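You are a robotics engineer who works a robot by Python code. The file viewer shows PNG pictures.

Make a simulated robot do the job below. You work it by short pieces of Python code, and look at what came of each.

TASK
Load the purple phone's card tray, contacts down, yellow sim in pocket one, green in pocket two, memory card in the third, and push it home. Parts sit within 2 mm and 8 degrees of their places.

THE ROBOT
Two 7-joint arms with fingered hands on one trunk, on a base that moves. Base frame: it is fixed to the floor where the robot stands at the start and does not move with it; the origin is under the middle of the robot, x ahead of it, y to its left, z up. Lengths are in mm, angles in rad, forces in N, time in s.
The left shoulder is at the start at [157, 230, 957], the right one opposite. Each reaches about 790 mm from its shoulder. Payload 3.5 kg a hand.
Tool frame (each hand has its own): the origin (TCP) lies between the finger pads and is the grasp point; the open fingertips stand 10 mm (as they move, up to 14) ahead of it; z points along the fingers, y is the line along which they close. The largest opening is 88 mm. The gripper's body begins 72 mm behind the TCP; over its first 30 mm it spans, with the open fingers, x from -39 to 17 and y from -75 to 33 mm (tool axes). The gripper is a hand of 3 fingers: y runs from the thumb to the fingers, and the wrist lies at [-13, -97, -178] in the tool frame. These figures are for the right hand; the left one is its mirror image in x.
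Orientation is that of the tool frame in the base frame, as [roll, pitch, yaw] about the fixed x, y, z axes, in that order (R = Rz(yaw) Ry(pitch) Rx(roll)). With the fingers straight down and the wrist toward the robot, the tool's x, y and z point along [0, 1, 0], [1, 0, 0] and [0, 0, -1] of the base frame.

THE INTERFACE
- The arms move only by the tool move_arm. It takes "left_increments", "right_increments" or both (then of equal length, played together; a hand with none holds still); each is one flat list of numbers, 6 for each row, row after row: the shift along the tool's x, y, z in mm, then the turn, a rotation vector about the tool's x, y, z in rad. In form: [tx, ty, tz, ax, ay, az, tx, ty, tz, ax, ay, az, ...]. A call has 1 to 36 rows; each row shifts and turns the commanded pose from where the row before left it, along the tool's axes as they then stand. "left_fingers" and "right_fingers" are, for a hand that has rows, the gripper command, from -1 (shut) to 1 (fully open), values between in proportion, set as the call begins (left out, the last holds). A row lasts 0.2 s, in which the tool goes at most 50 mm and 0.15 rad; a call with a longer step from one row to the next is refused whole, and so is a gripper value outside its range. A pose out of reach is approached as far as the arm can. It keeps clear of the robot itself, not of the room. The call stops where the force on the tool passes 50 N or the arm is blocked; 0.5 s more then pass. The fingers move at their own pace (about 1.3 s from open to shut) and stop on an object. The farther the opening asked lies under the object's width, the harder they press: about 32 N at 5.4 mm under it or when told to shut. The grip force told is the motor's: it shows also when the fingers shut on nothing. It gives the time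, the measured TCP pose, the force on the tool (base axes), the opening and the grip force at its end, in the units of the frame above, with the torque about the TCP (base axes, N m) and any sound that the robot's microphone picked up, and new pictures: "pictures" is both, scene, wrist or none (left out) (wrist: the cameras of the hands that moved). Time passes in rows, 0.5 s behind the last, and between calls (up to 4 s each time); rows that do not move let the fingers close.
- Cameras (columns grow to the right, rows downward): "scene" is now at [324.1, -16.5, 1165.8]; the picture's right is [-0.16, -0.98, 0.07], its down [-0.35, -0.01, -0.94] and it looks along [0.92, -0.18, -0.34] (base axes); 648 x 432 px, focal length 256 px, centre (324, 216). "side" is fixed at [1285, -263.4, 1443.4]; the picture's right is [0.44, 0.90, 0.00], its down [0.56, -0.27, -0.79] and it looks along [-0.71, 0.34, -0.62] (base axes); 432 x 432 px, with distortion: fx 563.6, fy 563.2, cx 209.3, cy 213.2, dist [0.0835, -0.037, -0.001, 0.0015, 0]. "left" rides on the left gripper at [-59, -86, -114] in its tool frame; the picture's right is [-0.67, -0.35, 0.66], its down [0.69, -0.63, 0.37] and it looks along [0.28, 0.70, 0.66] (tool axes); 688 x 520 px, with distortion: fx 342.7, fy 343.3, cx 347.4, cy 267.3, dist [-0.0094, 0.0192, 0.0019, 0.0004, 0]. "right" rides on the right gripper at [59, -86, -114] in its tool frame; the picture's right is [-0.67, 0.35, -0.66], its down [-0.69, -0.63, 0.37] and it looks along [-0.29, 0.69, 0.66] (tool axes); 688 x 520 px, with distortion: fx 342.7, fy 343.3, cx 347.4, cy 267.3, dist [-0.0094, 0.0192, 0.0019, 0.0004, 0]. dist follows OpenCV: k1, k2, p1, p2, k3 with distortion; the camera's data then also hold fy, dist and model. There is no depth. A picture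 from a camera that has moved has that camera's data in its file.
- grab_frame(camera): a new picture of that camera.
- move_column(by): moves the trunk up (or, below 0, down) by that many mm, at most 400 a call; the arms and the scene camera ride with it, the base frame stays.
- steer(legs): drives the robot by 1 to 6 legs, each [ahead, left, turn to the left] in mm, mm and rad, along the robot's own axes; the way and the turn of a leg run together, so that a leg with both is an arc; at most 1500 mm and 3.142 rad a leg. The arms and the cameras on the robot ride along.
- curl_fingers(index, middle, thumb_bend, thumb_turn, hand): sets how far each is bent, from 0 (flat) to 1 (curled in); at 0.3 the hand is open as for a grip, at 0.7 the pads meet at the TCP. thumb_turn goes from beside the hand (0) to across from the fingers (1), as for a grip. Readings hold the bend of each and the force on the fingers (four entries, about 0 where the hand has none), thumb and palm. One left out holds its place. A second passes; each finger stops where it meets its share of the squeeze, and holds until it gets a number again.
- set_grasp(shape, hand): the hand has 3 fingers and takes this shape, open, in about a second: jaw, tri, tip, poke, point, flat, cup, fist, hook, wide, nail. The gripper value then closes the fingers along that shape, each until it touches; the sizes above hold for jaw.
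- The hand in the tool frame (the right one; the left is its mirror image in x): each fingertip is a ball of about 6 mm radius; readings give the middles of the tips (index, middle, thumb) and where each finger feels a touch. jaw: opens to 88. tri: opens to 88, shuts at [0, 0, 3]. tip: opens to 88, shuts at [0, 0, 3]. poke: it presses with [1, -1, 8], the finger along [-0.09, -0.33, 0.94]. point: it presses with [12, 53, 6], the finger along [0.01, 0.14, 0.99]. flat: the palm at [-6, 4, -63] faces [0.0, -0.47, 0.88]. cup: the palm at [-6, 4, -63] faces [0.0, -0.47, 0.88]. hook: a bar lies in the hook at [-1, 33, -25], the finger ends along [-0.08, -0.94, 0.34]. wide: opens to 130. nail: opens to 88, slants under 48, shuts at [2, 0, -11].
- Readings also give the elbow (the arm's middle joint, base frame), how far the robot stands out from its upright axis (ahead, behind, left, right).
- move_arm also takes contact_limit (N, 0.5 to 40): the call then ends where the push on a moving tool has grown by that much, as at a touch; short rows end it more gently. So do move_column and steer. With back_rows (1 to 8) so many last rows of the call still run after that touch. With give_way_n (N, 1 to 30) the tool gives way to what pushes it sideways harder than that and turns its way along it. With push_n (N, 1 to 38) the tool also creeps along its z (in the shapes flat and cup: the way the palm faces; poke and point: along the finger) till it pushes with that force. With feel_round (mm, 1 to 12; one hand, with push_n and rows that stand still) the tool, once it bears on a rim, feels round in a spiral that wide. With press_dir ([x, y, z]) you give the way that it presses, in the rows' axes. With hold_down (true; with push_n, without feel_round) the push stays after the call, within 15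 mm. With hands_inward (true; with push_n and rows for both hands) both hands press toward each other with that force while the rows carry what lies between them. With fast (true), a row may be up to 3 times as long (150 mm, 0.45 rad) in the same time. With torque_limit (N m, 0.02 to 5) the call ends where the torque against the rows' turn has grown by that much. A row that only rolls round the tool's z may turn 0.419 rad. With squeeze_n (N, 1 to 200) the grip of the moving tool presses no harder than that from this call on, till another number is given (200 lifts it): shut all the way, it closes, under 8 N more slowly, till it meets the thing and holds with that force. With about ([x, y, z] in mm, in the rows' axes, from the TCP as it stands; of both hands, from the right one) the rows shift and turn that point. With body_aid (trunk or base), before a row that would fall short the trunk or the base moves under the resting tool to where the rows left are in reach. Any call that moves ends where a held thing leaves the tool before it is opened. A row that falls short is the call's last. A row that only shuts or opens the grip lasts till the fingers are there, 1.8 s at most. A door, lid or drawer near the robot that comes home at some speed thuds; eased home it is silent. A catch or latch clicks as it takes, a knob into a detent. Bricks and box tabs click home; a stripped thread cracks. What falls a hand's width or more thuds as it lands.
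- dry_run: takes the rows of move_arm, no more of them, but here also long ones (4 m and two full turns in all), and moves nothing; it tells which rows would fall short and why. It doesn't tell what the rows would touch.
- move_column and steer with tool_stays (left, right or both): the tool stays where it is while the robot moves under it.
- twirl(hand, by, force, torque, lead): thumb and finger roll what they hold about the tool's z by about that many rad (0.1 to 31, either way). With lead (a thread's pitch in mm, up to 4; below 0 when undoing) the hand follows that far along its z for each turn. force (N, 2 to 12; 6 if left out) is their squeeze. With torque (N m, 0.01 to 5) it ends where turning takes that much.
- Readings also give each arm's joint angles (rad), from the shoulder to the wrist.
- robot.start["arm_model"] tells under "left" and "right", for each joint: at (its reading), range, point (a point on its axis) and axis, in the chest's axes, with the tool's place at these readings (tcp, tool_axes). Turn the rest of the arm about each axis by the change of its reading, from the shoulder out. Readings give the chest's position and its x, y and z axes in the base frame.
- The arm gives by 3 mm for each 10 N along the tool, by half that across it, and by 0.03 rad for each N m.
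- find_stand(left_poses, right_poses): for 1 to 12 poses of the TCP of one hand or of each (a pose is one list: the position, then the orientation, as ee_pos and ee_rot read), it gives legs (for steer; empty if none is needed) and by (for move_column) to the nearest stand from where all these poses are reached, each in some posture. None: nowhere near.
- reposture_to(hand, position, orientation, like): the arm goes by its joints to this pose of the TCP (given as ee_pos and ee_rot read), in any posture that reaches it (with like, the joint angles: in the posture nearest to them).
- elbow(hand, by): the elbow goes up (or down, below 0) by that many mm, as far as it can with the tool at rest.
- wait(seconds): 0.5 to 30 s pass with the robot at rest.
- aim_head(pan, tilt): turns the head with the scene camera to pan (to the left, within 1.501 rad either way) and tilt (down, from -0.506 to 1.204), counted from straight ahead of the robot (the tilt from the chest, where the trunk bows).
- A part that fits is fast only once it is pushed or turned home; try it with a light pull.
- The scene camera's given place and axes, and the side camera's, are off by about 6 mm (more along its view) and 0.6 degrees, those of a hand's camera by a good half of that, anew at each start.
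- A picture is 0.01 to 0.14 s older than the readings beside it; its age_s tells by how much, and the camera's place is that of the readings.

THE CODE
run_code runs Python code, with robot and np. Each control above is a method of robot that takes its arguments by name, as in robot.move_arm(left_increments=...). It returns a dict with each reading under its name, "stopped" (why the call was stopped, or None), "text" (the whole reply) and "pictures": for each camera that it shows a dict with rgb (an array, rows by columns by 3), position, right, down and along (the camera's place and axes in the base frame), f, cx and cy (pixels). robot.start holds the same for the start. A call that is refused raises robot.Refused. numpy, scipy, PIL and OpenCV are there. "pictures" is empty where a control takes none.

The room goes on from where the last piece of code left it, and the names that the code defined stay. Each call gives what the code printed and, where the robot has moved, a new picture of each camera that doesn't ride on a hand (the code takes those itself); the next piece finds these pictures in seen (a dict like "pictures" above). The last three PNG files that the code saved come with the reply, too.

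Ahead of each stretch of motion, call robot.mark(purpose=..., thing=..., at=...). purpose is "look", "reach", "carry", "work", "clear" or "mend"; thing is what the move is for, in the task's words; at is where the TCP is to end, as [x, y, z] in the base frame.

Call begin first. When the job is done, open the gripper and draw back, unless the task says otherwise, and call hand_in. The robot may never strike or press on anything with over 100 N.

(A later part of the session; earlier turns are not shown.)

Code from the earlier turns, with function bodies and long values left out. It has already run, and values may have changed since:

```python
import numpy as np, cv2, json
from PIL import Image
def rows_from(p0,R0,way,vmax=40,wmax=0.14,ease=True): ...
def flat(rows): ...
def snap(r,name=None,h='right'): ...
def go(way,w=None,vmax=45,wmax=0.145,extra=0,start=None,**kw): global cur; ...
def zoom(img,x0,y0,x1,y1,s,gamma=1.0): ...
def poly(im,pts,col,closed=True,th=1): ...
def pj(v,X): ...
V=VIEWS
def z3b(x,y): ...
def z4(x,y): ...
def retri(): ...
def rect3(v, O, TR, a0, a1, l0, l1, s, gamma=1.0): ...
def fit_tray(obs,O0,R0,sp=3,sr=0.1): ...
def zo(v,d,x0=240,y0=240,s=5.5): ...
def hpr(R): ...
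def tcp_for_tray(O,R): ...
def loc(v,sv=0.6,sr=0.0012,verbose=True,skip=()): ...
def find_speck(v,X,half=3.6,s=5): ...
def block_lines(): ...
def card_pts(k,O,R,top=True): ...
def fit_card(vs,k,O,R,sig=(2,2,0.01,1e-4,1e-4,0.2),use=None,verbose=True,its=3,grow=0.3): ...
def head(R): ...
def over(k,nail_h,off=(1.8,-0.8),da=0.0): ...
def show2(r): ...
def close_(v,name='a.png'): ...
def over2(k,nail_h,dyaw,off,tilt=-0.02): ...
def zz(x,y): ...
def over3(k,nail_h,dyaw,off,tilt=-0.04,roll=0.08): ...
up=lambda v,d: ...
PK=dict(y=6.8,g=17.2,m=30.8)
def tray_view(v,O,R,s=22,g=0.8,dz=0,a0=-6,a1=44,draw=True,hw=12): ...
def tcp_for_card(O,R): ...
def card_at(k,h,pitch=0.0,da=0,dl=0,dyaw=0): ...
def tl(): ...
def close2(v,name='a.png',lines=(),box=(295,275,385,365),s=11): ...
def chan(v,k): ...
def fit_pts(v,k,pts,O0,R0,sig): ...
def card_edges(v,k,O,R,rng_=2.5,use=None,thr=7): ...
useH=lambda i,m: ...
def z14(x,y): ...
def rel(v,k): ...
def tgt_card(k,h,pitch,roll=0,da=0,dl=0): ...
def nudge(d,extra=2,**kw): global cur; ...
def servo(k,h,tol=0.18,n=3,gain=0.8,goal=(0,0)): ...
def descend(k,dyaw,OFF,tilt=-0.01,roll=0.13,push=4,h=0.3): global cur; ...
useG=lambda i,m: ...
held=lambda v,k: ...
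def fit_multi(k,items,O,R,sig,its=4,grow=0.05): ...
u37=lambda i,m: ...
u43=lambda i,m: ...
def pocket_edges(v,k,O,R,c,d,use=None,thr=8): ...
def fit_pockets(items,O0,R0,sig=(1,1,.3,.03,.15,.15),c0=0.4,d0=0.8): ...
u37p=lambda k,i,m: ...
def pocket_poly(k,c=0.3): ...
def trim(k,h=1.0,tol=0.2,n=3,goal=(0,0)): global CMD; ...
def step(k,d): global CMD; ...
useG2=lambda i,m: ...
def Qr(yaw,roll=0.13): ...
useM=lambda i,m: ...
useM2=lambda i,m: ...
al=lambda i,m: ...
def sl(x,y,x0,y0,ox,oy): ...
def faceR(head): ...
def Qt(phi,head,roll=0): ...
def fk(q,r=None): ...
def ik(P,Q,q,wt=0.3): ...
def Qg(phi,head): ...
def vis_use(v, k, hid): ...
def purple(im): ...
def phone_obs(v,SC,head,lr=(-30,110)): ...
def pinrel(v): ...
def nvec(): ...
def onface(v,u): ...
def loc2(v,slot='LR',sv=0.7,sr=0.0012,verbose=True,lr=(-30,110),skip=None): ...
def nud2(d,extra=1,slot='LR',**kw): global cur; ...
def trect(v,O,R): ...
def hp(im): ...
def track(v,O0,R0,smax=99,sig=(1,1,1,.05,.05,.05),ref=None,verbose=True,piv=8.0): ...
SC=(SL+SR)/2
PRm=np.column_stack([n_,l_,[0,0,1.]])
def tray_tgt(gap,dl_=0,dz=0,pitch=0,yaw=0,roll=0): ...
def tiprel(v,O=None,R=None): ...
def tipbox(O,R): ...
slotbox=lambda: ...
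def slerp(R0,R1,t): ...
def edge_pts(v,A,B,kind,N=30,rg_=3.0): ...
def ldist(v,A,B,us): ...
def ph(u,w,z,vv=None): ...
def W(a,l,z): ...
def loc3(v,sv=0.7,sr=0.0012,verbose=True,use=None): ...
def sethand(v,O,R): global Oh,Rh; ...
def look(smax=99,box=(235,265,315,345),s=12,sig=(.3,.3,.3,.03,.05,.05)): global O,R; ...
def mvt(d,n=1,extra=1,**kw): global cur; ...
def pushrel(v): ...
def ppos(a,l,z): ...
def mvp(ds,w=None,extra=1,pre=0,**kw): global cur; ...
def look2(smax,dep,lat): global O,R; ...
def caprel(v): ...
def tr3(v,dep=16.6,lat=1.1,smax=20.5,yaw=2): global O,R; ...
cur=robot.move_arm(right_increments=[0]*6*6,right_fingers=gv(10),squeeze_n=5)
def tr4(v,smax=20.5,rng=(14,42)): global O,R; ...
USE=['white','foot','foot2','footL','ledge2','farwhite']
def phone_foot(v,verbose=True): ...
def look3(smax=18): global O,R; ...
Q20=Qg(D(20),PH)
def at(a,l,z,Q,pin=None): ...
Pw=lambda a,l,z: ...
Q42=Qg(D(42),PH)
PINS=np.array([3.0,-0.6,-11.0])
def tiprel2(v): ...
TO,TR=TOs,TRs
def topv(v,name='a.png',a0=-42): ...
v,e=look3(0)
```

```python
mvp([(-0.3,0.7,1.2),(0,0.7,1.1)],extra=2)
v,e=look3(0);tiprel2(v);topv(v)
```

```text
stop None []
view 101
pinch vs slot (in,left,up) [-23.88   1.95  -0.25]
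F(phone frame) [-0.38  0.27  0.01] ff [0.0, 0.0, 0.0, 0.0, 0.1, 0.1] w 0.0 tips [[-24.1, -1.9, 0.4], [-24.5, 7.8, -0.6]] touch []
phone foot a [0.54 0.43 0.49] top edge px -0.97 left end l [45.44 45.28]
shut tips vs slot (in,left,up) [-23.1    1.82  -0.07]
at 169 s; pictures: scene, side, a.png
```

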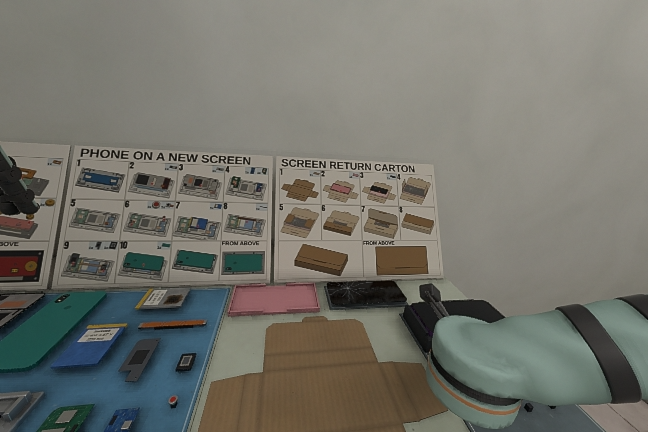

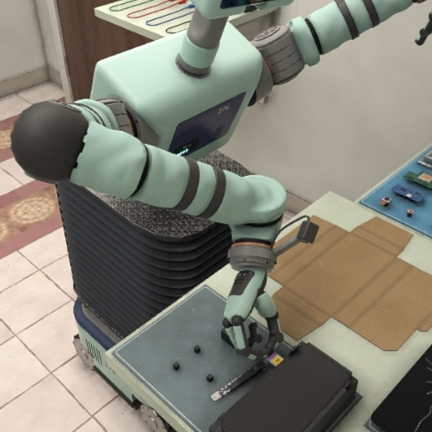

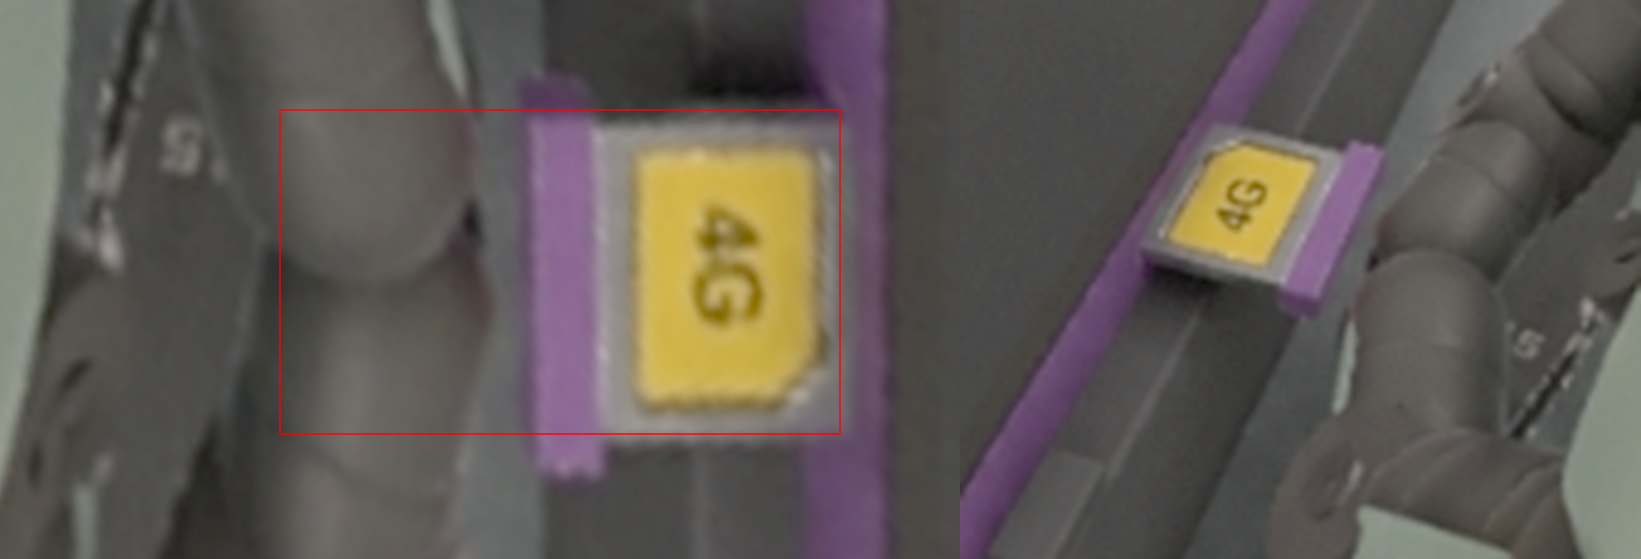

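```python
mvp([(0.9,0,0.6),(1.0,0,0.1),(1.0,0.15,0),(1.0,0.15,0),(1.8,0,0),(1.8,0,0)],extra=3,contact_limit=4)
v,e=look3(0);tiprel2(v);topv(v)
```

```text
stop stopped in row 5 (right hand): the force on the tool changed by as much as was asked; the commanded pose now lies on the row's line, as far along as the tool got ["stopped in row 5 (right hand): the force on the tool changed by as much as was asked; the commanded pose now lies on the row's line, as far along as the tool got"]
view 102
pinch vs slot (in,left,up) [-21.47   1.44   0.18]
F(phone frame) [-1.18 -0.97 -0.6 ] ff [0.0, 0.0, 0.1, 0.0, 0.1, 0.1] w 0.0 tips [[-21.7, -2.4, 0.8], [-22.1, 7.3, -0.2]] touch []
phone foot a [0.46 0.44 0.45] top edge px -0.97 left end l [45.4  45.22]
shut tips vs slot (in,left,up) [-20.69   1.3    0.36]
at 170 s; pictures: scene, side, a.png
```

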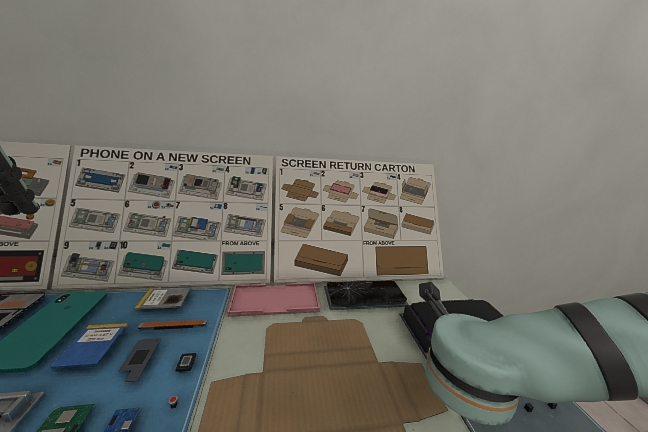

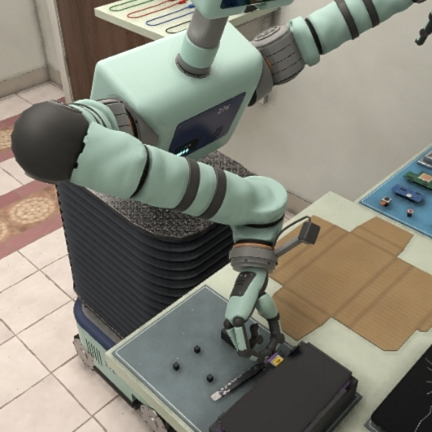

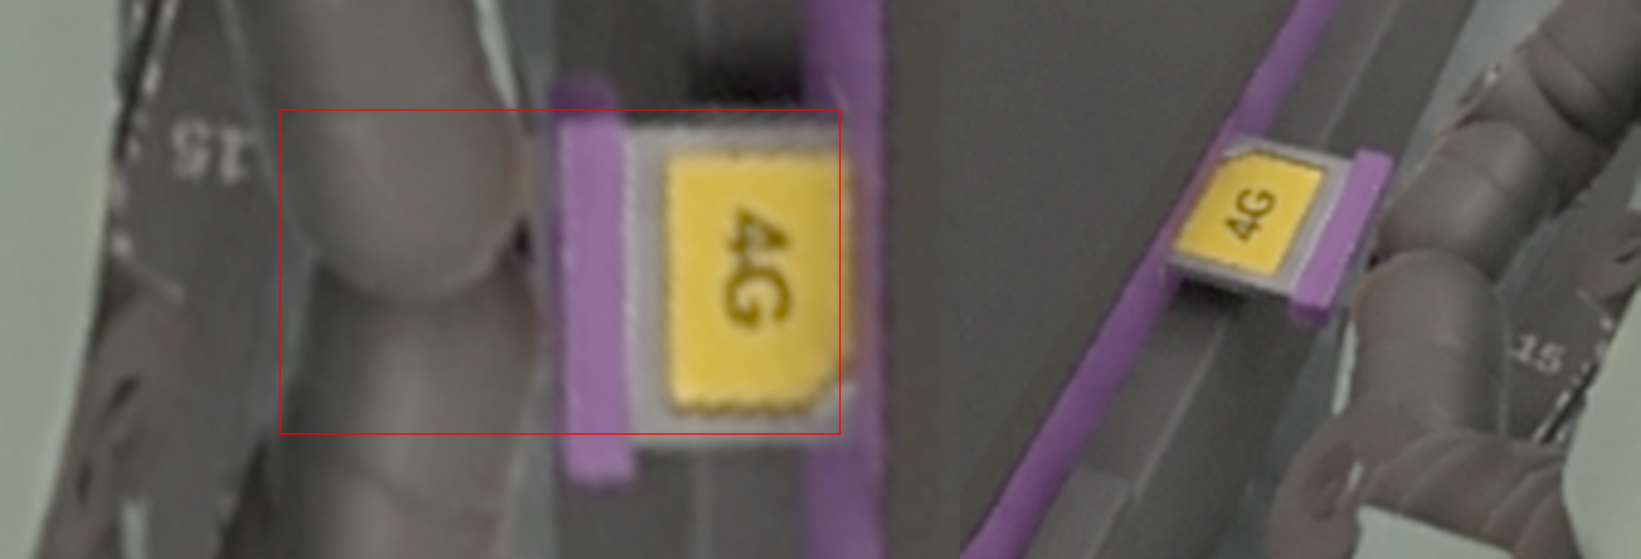

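```python
ims=[]
for i,ai in ((98,-25.2),(99,-17.5),(101,-12.2),(102,-10.7)):
    im,T=rect3(V[i],SC+[0,0,0.6],PRm,ai-4.5,ai+14.5,-11,11,19,0.7);ims.append(im)
Image.fromarray(np.hstack(ims)).save('a.png')
ims=[zoom(V[i]['rgb'],275,280,345,340,10,0.6)[0] for i in (101,102)]
Image.fromarray(np.hstack(ims)).save('b.png')
TOs,TRs=TO.copy(),TR.copy();TR=PRm.copy()
for i,ai in ((97,-25.2),(98,-25.2),(99,-17.5),(100,-12.2),(101,-12.2),(102,-10.7)):
    TO=SC+PRm@[ai,0,0.5];print(i,end=' ')
    fit_multi('y',[(V[i],al if i<102 else (lambda j,m:m[0]<3))],TO+TR@[PK['y'],0,0],TR,[2,2,0.01,.1,.1,.1])
TO,TR=TOs,TRs
```

```text
97 y vs pocket [-0.05  0.42 -0.  ] hpr [ 1.04 -0.67  1.41] n [101] rms 0.08
98 y vs pocket [-0.03  0.41 -0.  ] hpr [ 1.02 -0.35  1.03] n [101] rms 0.09
99 y vs pocket [-0.05 -0.29 -0.  ] hpr [ 1.22 -1.22  0.48] n [101] rms 0.1
100 y vs pocket [-0.23 -0.11 -0.  ] hpr [ 0.74 -1.49  0.74] n [101] rms 0.11
101 y vs pocket [-0.18 -0.04 -0.  ] hpr [ 0.49 -1.78  0.9 ] n [101] rms 0.08
102 y vs pocket [-0.08 -0.26  0.  ] hpr [1.08 0.6  0.87] n [69] rms 0.05
at 170 s; pictures: a.png, b.png
```

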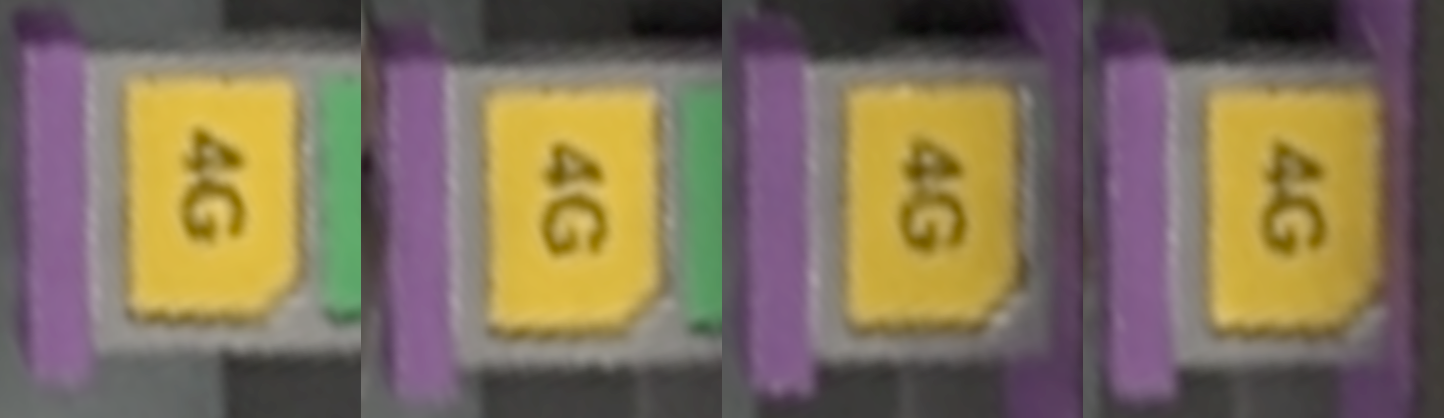

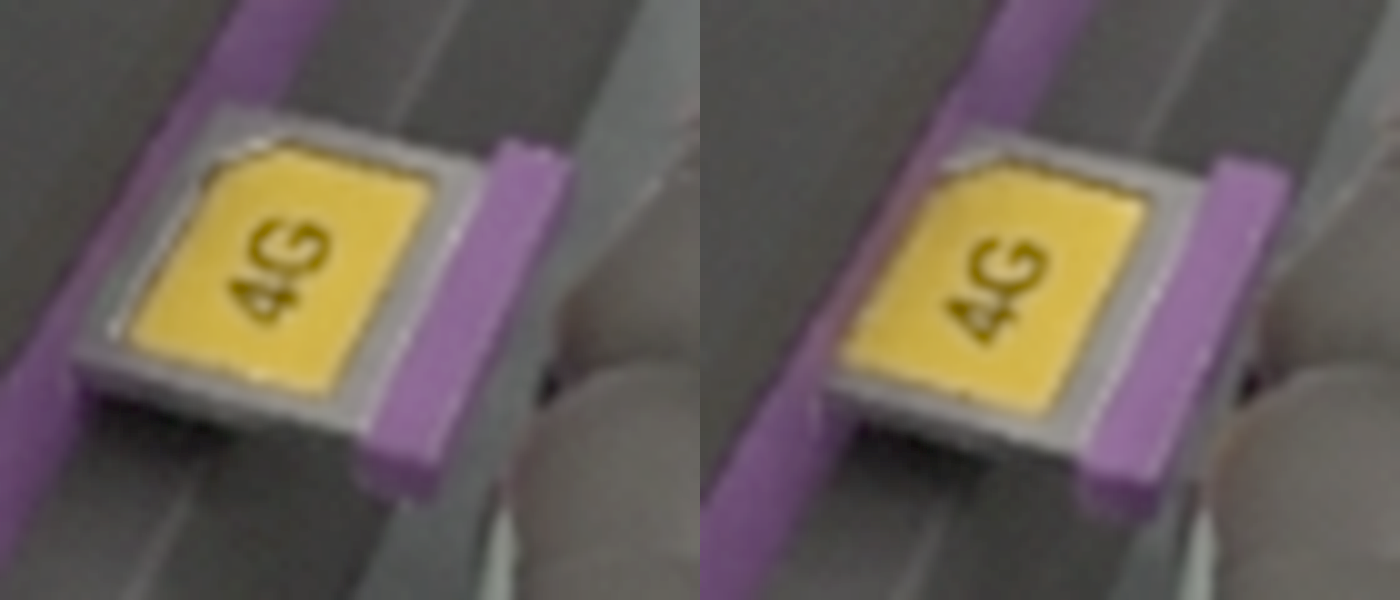

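```python
mvp([(0.9,0.2,0.3),(1.0,0.3,0),(1.0,0.2,0),(1.8,0,0),(2,0,0),(2,0,0),(2,0,0),(1.5,0,0),(1.2,0,0)],extra=3,contact_limit=6)
v,e=look3(0);tiprel2(v);topv(v)
```

```text
stop None []
view 103
pinch vs slot (in,left,up) [-11.16   2.57   0.95]
F(phone frame) [-3.94 -1.08 -1.01] ff [6.1, 0.0, 0.0, 0.0, 0.0, 0.0] w 0.0 tips [[-11.4, -1.3, 1.6], [-11.8, 8.4, 0.6]] touch [[-6.7, 2.7, -0.1], None, None]
phone foot a [0.44 0.32 0.44] top edge px -1.34 left end l [45.48 45.42]
shut tips vs slot (in,left,up) [-10.38   2.43   1.13]
at 173 s; pictures: scene, side, a.png
```

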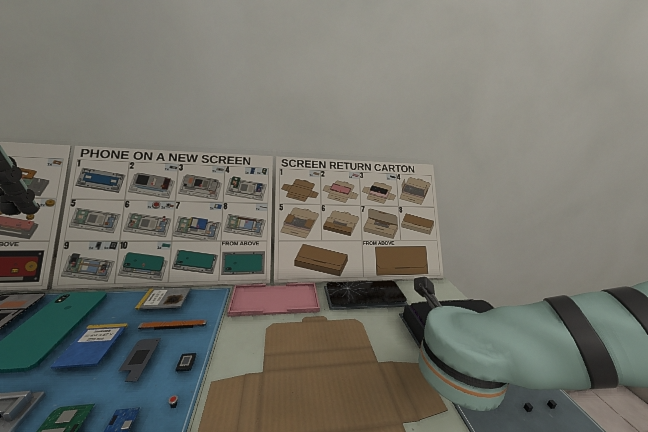

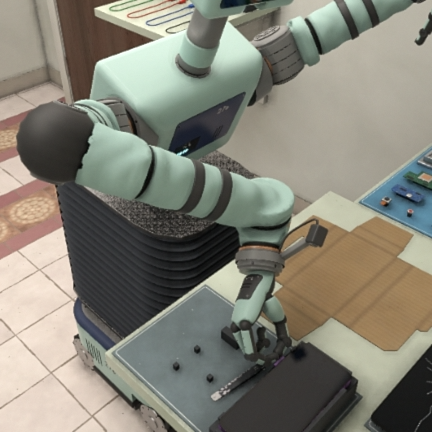

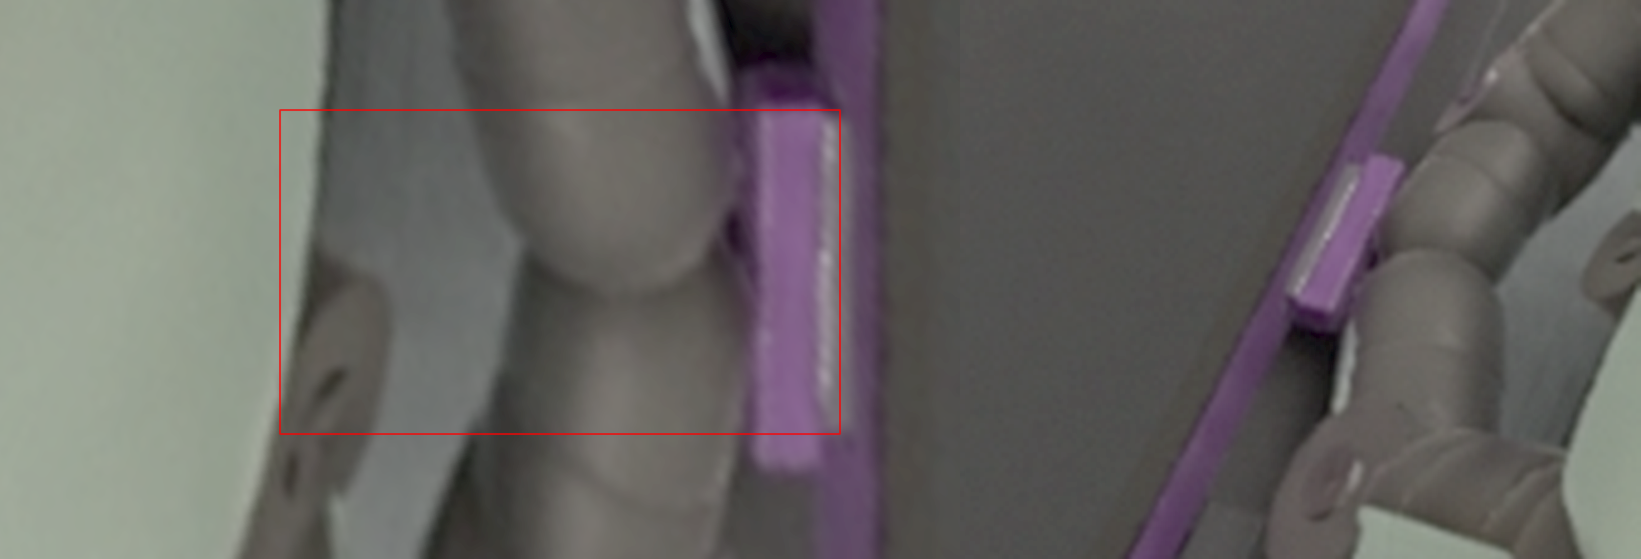

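```python
mvp([(0.5,-0.3,-0.35),(0.6,-0.2,-0.15),(0.7,0,0),(0.7,0,0),(0.6,0,0)],extra=3,contact_limit=7)
v,e=look3(0);tiprel2(v);topv(v)
print([l for l in cur['text'].split('\n') if not l.startswith(('left_','chest','head','stands'))])
```

```text
stop None ['heard: snap']
view 104
pinch vs slot (in,left,up) [-8.81  2.38  0.98]
F(phone frame) [-9.03 -1.08 -0.1 ] ff [11.5, 0.0, 0.1, 0.0, 0.0, 0.0] w 0.0 tips [[-9.1, -1.5, 1.6], [-9.4, 8.2, 0.6]] touch [[-3.4, 2.3, -0.6], None, None]
phone foot a [0.68 0.65 0.58] top edge px -1.86 left end l [45.28 45.35]
shut tips vs slot (in,left,up) [-8.03  2.24  1.16]
['t: 174.3', 'right_ee_pos: [920.6, 9.1, 847.5]', 'right_ee_rot: [3.091, -0.736, 0.307]', 'right_wrist_force: [-8.5, -5.1, -0.1]', 'right_mean force: [-8.19, -3.95, -0.1]', 'right_wrist_torque: [0.04, -0.1, 0.02]', 'right_width: 0.0', 'right_grip_force: 2.6', 'right_shape: nail', 'right_bend: [0.76, 0.96, 0.53, 1.0]', 'right_finger forces: [11.5, 0.0, 0.1, 0.0, 0.0, 0.0]', 'right_fingertips: [[2.6, 3.2, -11.8], [-7.2, -2.4, -43.6], [1.5, -6.5, -11.9]]', 'right_touch: [[5.2, -1.0, -6.6], -, -]', 'right_joint angles: [2.555, 1.265, -2.217, 2.121, -2.705, 1.922, -0.559]', 'right_elbow: [700.2, -173.0, 1108.2]', "right joints allow a turn about the tool's z of: [3.491, -0.349]", 'trunk travel left (down, up): [-53.0, 402.0]', 'robot x, y, heading: [233.3, 98.5, 0.333]', 'heard: snap']
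at 174 s; pictures: scene, side, a.png
```

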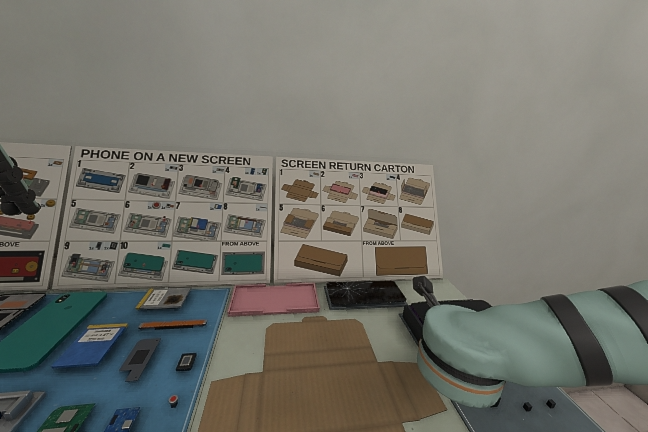

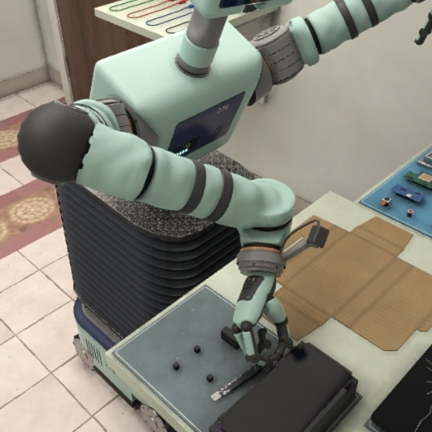

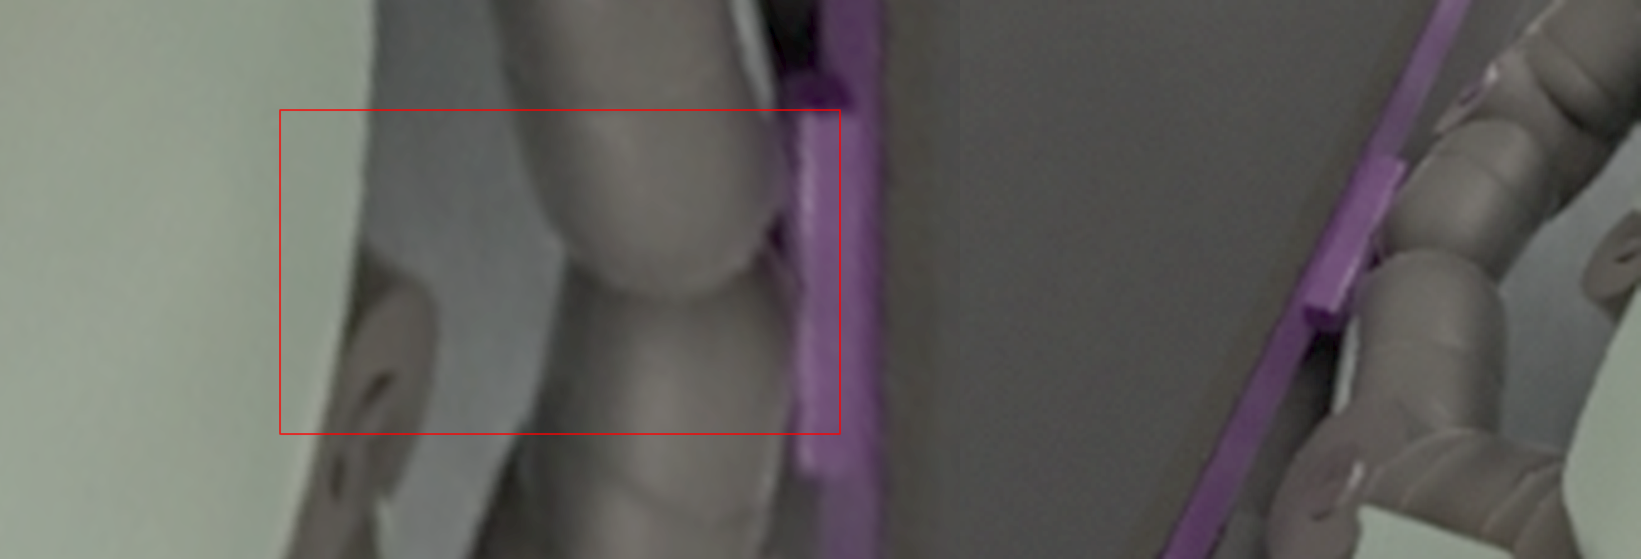

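```python
v=V[-1]
robot.mark(purpose="clear", thing="card tray", at=[float(x) for x in (v['P']+PRm@[-50,0,22]).round(1)])
mvp([(-3,0,0),(-8,0,1),(-14,0,5),(-15,0,8),(-10,0,8)],extra=1)
v=snap(cur);loc3(v,use=USE);phone_foot(v)
im,T=zoom(v['rgb'],0,0,688,520,2,0.7);Image.fromarray(im).save('a.png')
u=pj(v,SC)[0].astype(int);b,_=zoom(v['rgb'],u[0]-36,u[1]-30,u[0]+36,u[1]+30,10,0.6)
c,T=rect3(v,SC+[0,0,1.1],PRm,-12,12,-15,15,20,0.6);poly(c,T([(0.45,-15),(0.45,15)]),(255,0,0));poly(c,T([(-2.6,-15),(-2.6,15)]),(255,0,0))
Image.fromarray(np.hstack([b,c])).save('b.png')
```

```text
stop None []
view 105
loc3 ['s2', 's3'] [-0.19  0.03  0.12 -0.1 ] {'white': (30, -0.01), 'foot': (30, 0.26), 'foot2': (30, 0.32), 'footL': (30, -0.02), 'ledge2': (30, -0.7), 'farwhite': (30, 0.08)} d [ 1.1937  0.5836  0.1342  0.0008  0.0008 -0.0007] P [877.05  -7.21 868.23]
phone foot a [0.5  0.49 0.59] top edge px -0.88 left end l [45.49 45.35]
at 176 s; pictures: scene, side, a.png, b.png
```

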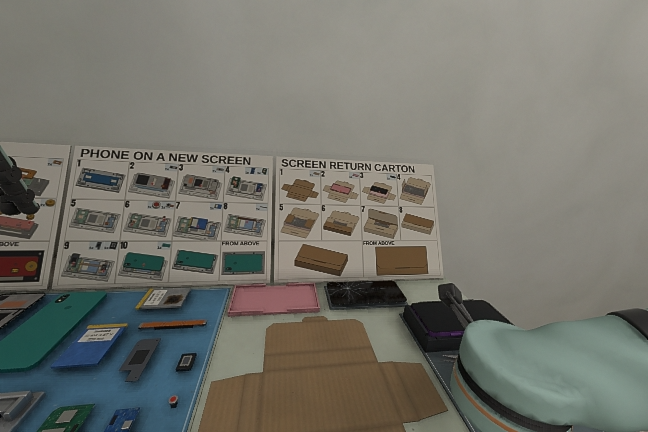

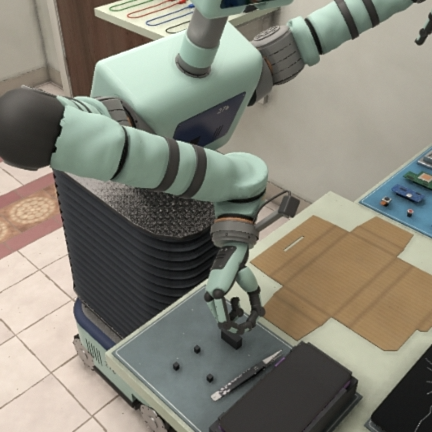

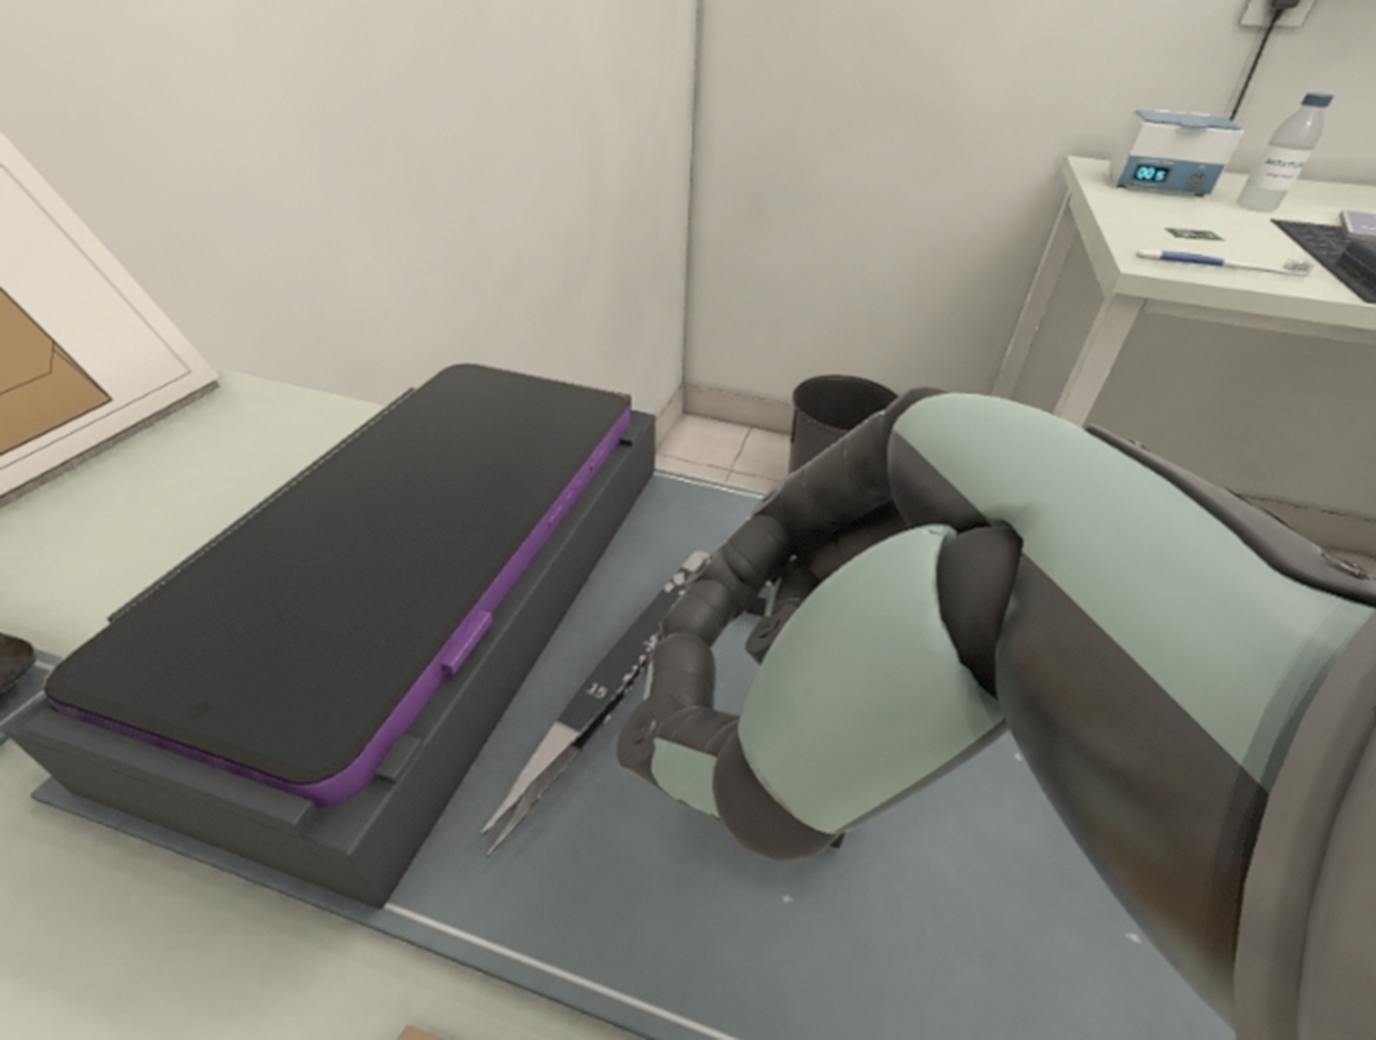

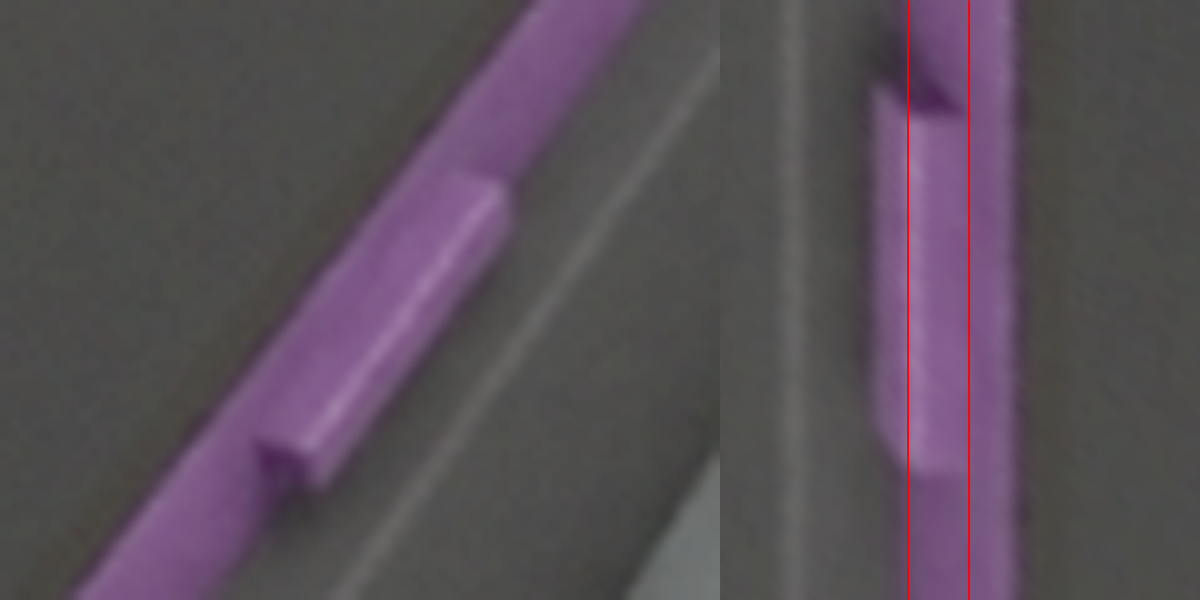

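```python
v=V[-1];Pe=v['P']+PRm@[-8,-10,85]
way=[(v['P']+PRm@[-5,-1,15],v['Q']),(Pe,slerp(v['Q'],Q20,0.6),25)]
rows=rows_from(v['P'],v['Q'],way,45,0.145);r=robot.dry_run(right_increments=flat(rows));print(r['text'])
robot.mark(purpose="clear", thing="phone", at=[float(x) for x in Pe.round(1)])
if 'every row' in r['text']:
    go(way,start=(v['P'],v['Q']),w=88,extra=3,squeeze_n=200)
    v=snap(cur);im,T=zoom(v['rgb'],0,0,688,520,2,0.7);Image.fromarray(im).save('a.png')
```

```text
every row is in reach
right fingertips at the last pose, as now bent (base frame): [[871.0, -22.0, 964.0], [845.0, -22.0, 988.0], [867.0, -13.0, 964.0]]
t 177.2 stop None | pos [873.1 -18.7 953.5] yaw -73.4 z [ 0.478  0.099 -0.873] | F [-0.2, -0.2, 0.1] w 83.3 g 0.0
   tips [[0.0, 48.9, 1.8], [-6.3, -2.4, -39.6], [0.0, -49.9, 0.1]] ff [0.1, 0.0, 0.0, 0.1, 0.1, 0.0] q [2.852, 1.429, -2.126, 2.103, -2.548, 2.251, -1.197]
    ["right joints allow a turn about the tool's z of: [4.014, -1.92]"]
view 106
at 177 s; pictures: scene, side, a.png
```

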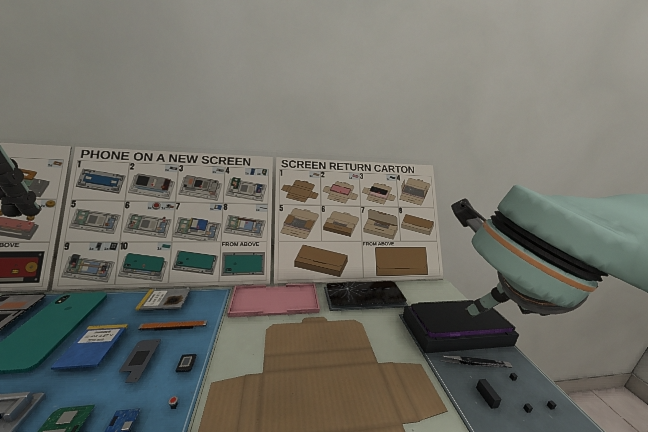

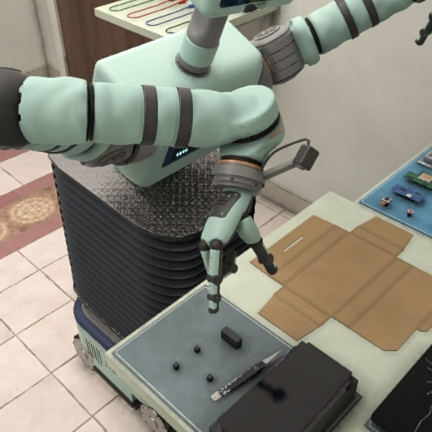

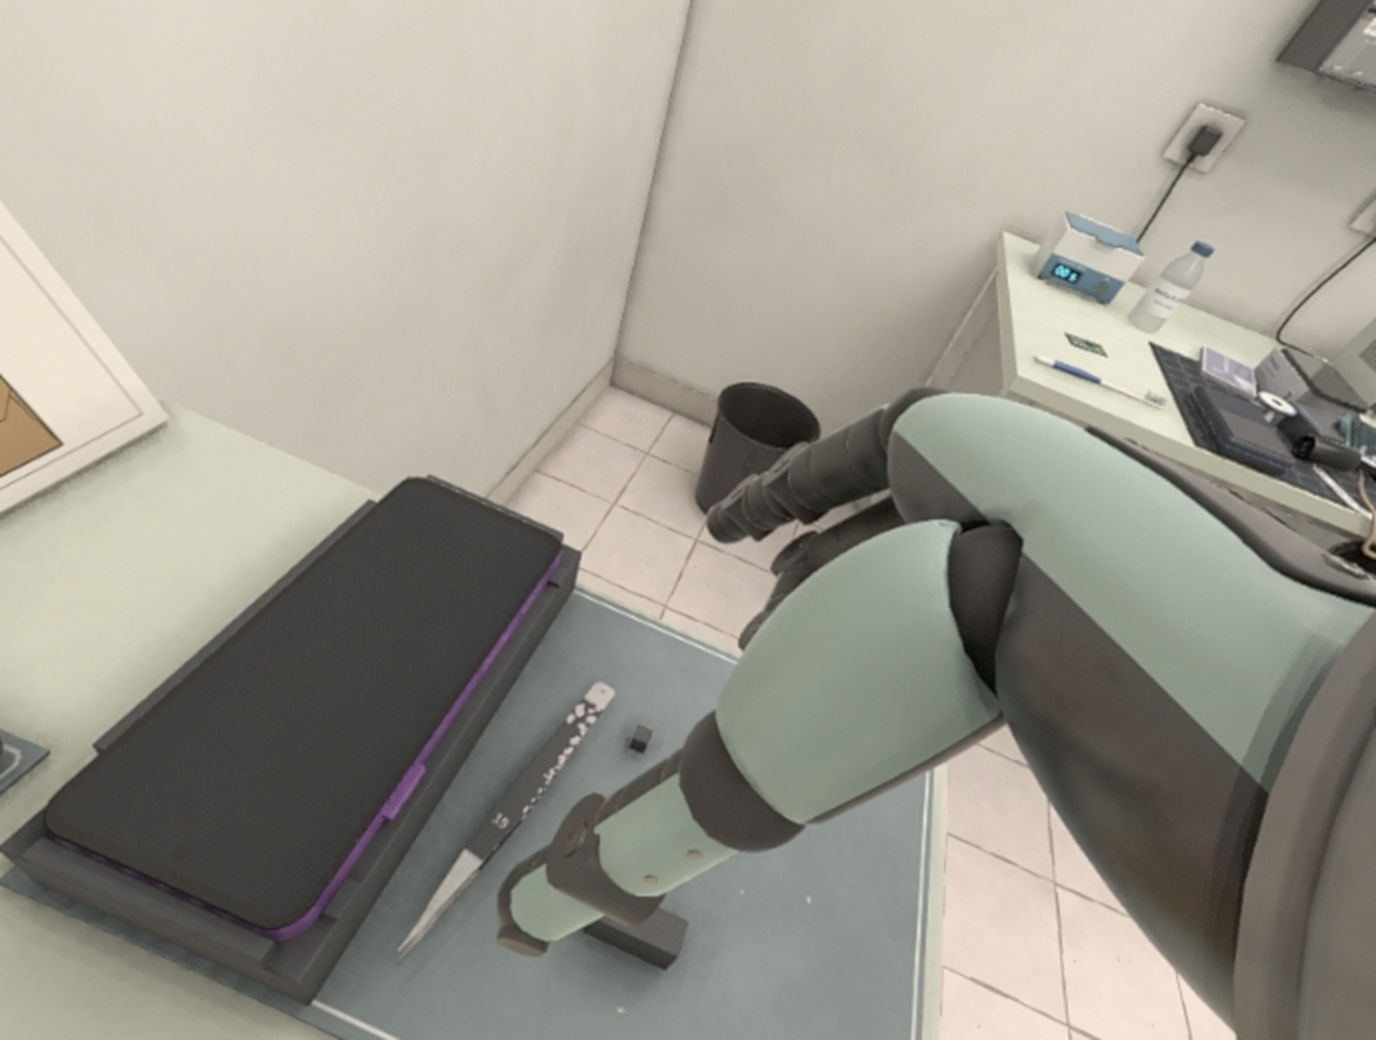

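Request:
hand_in()

```text
Handed in.
```

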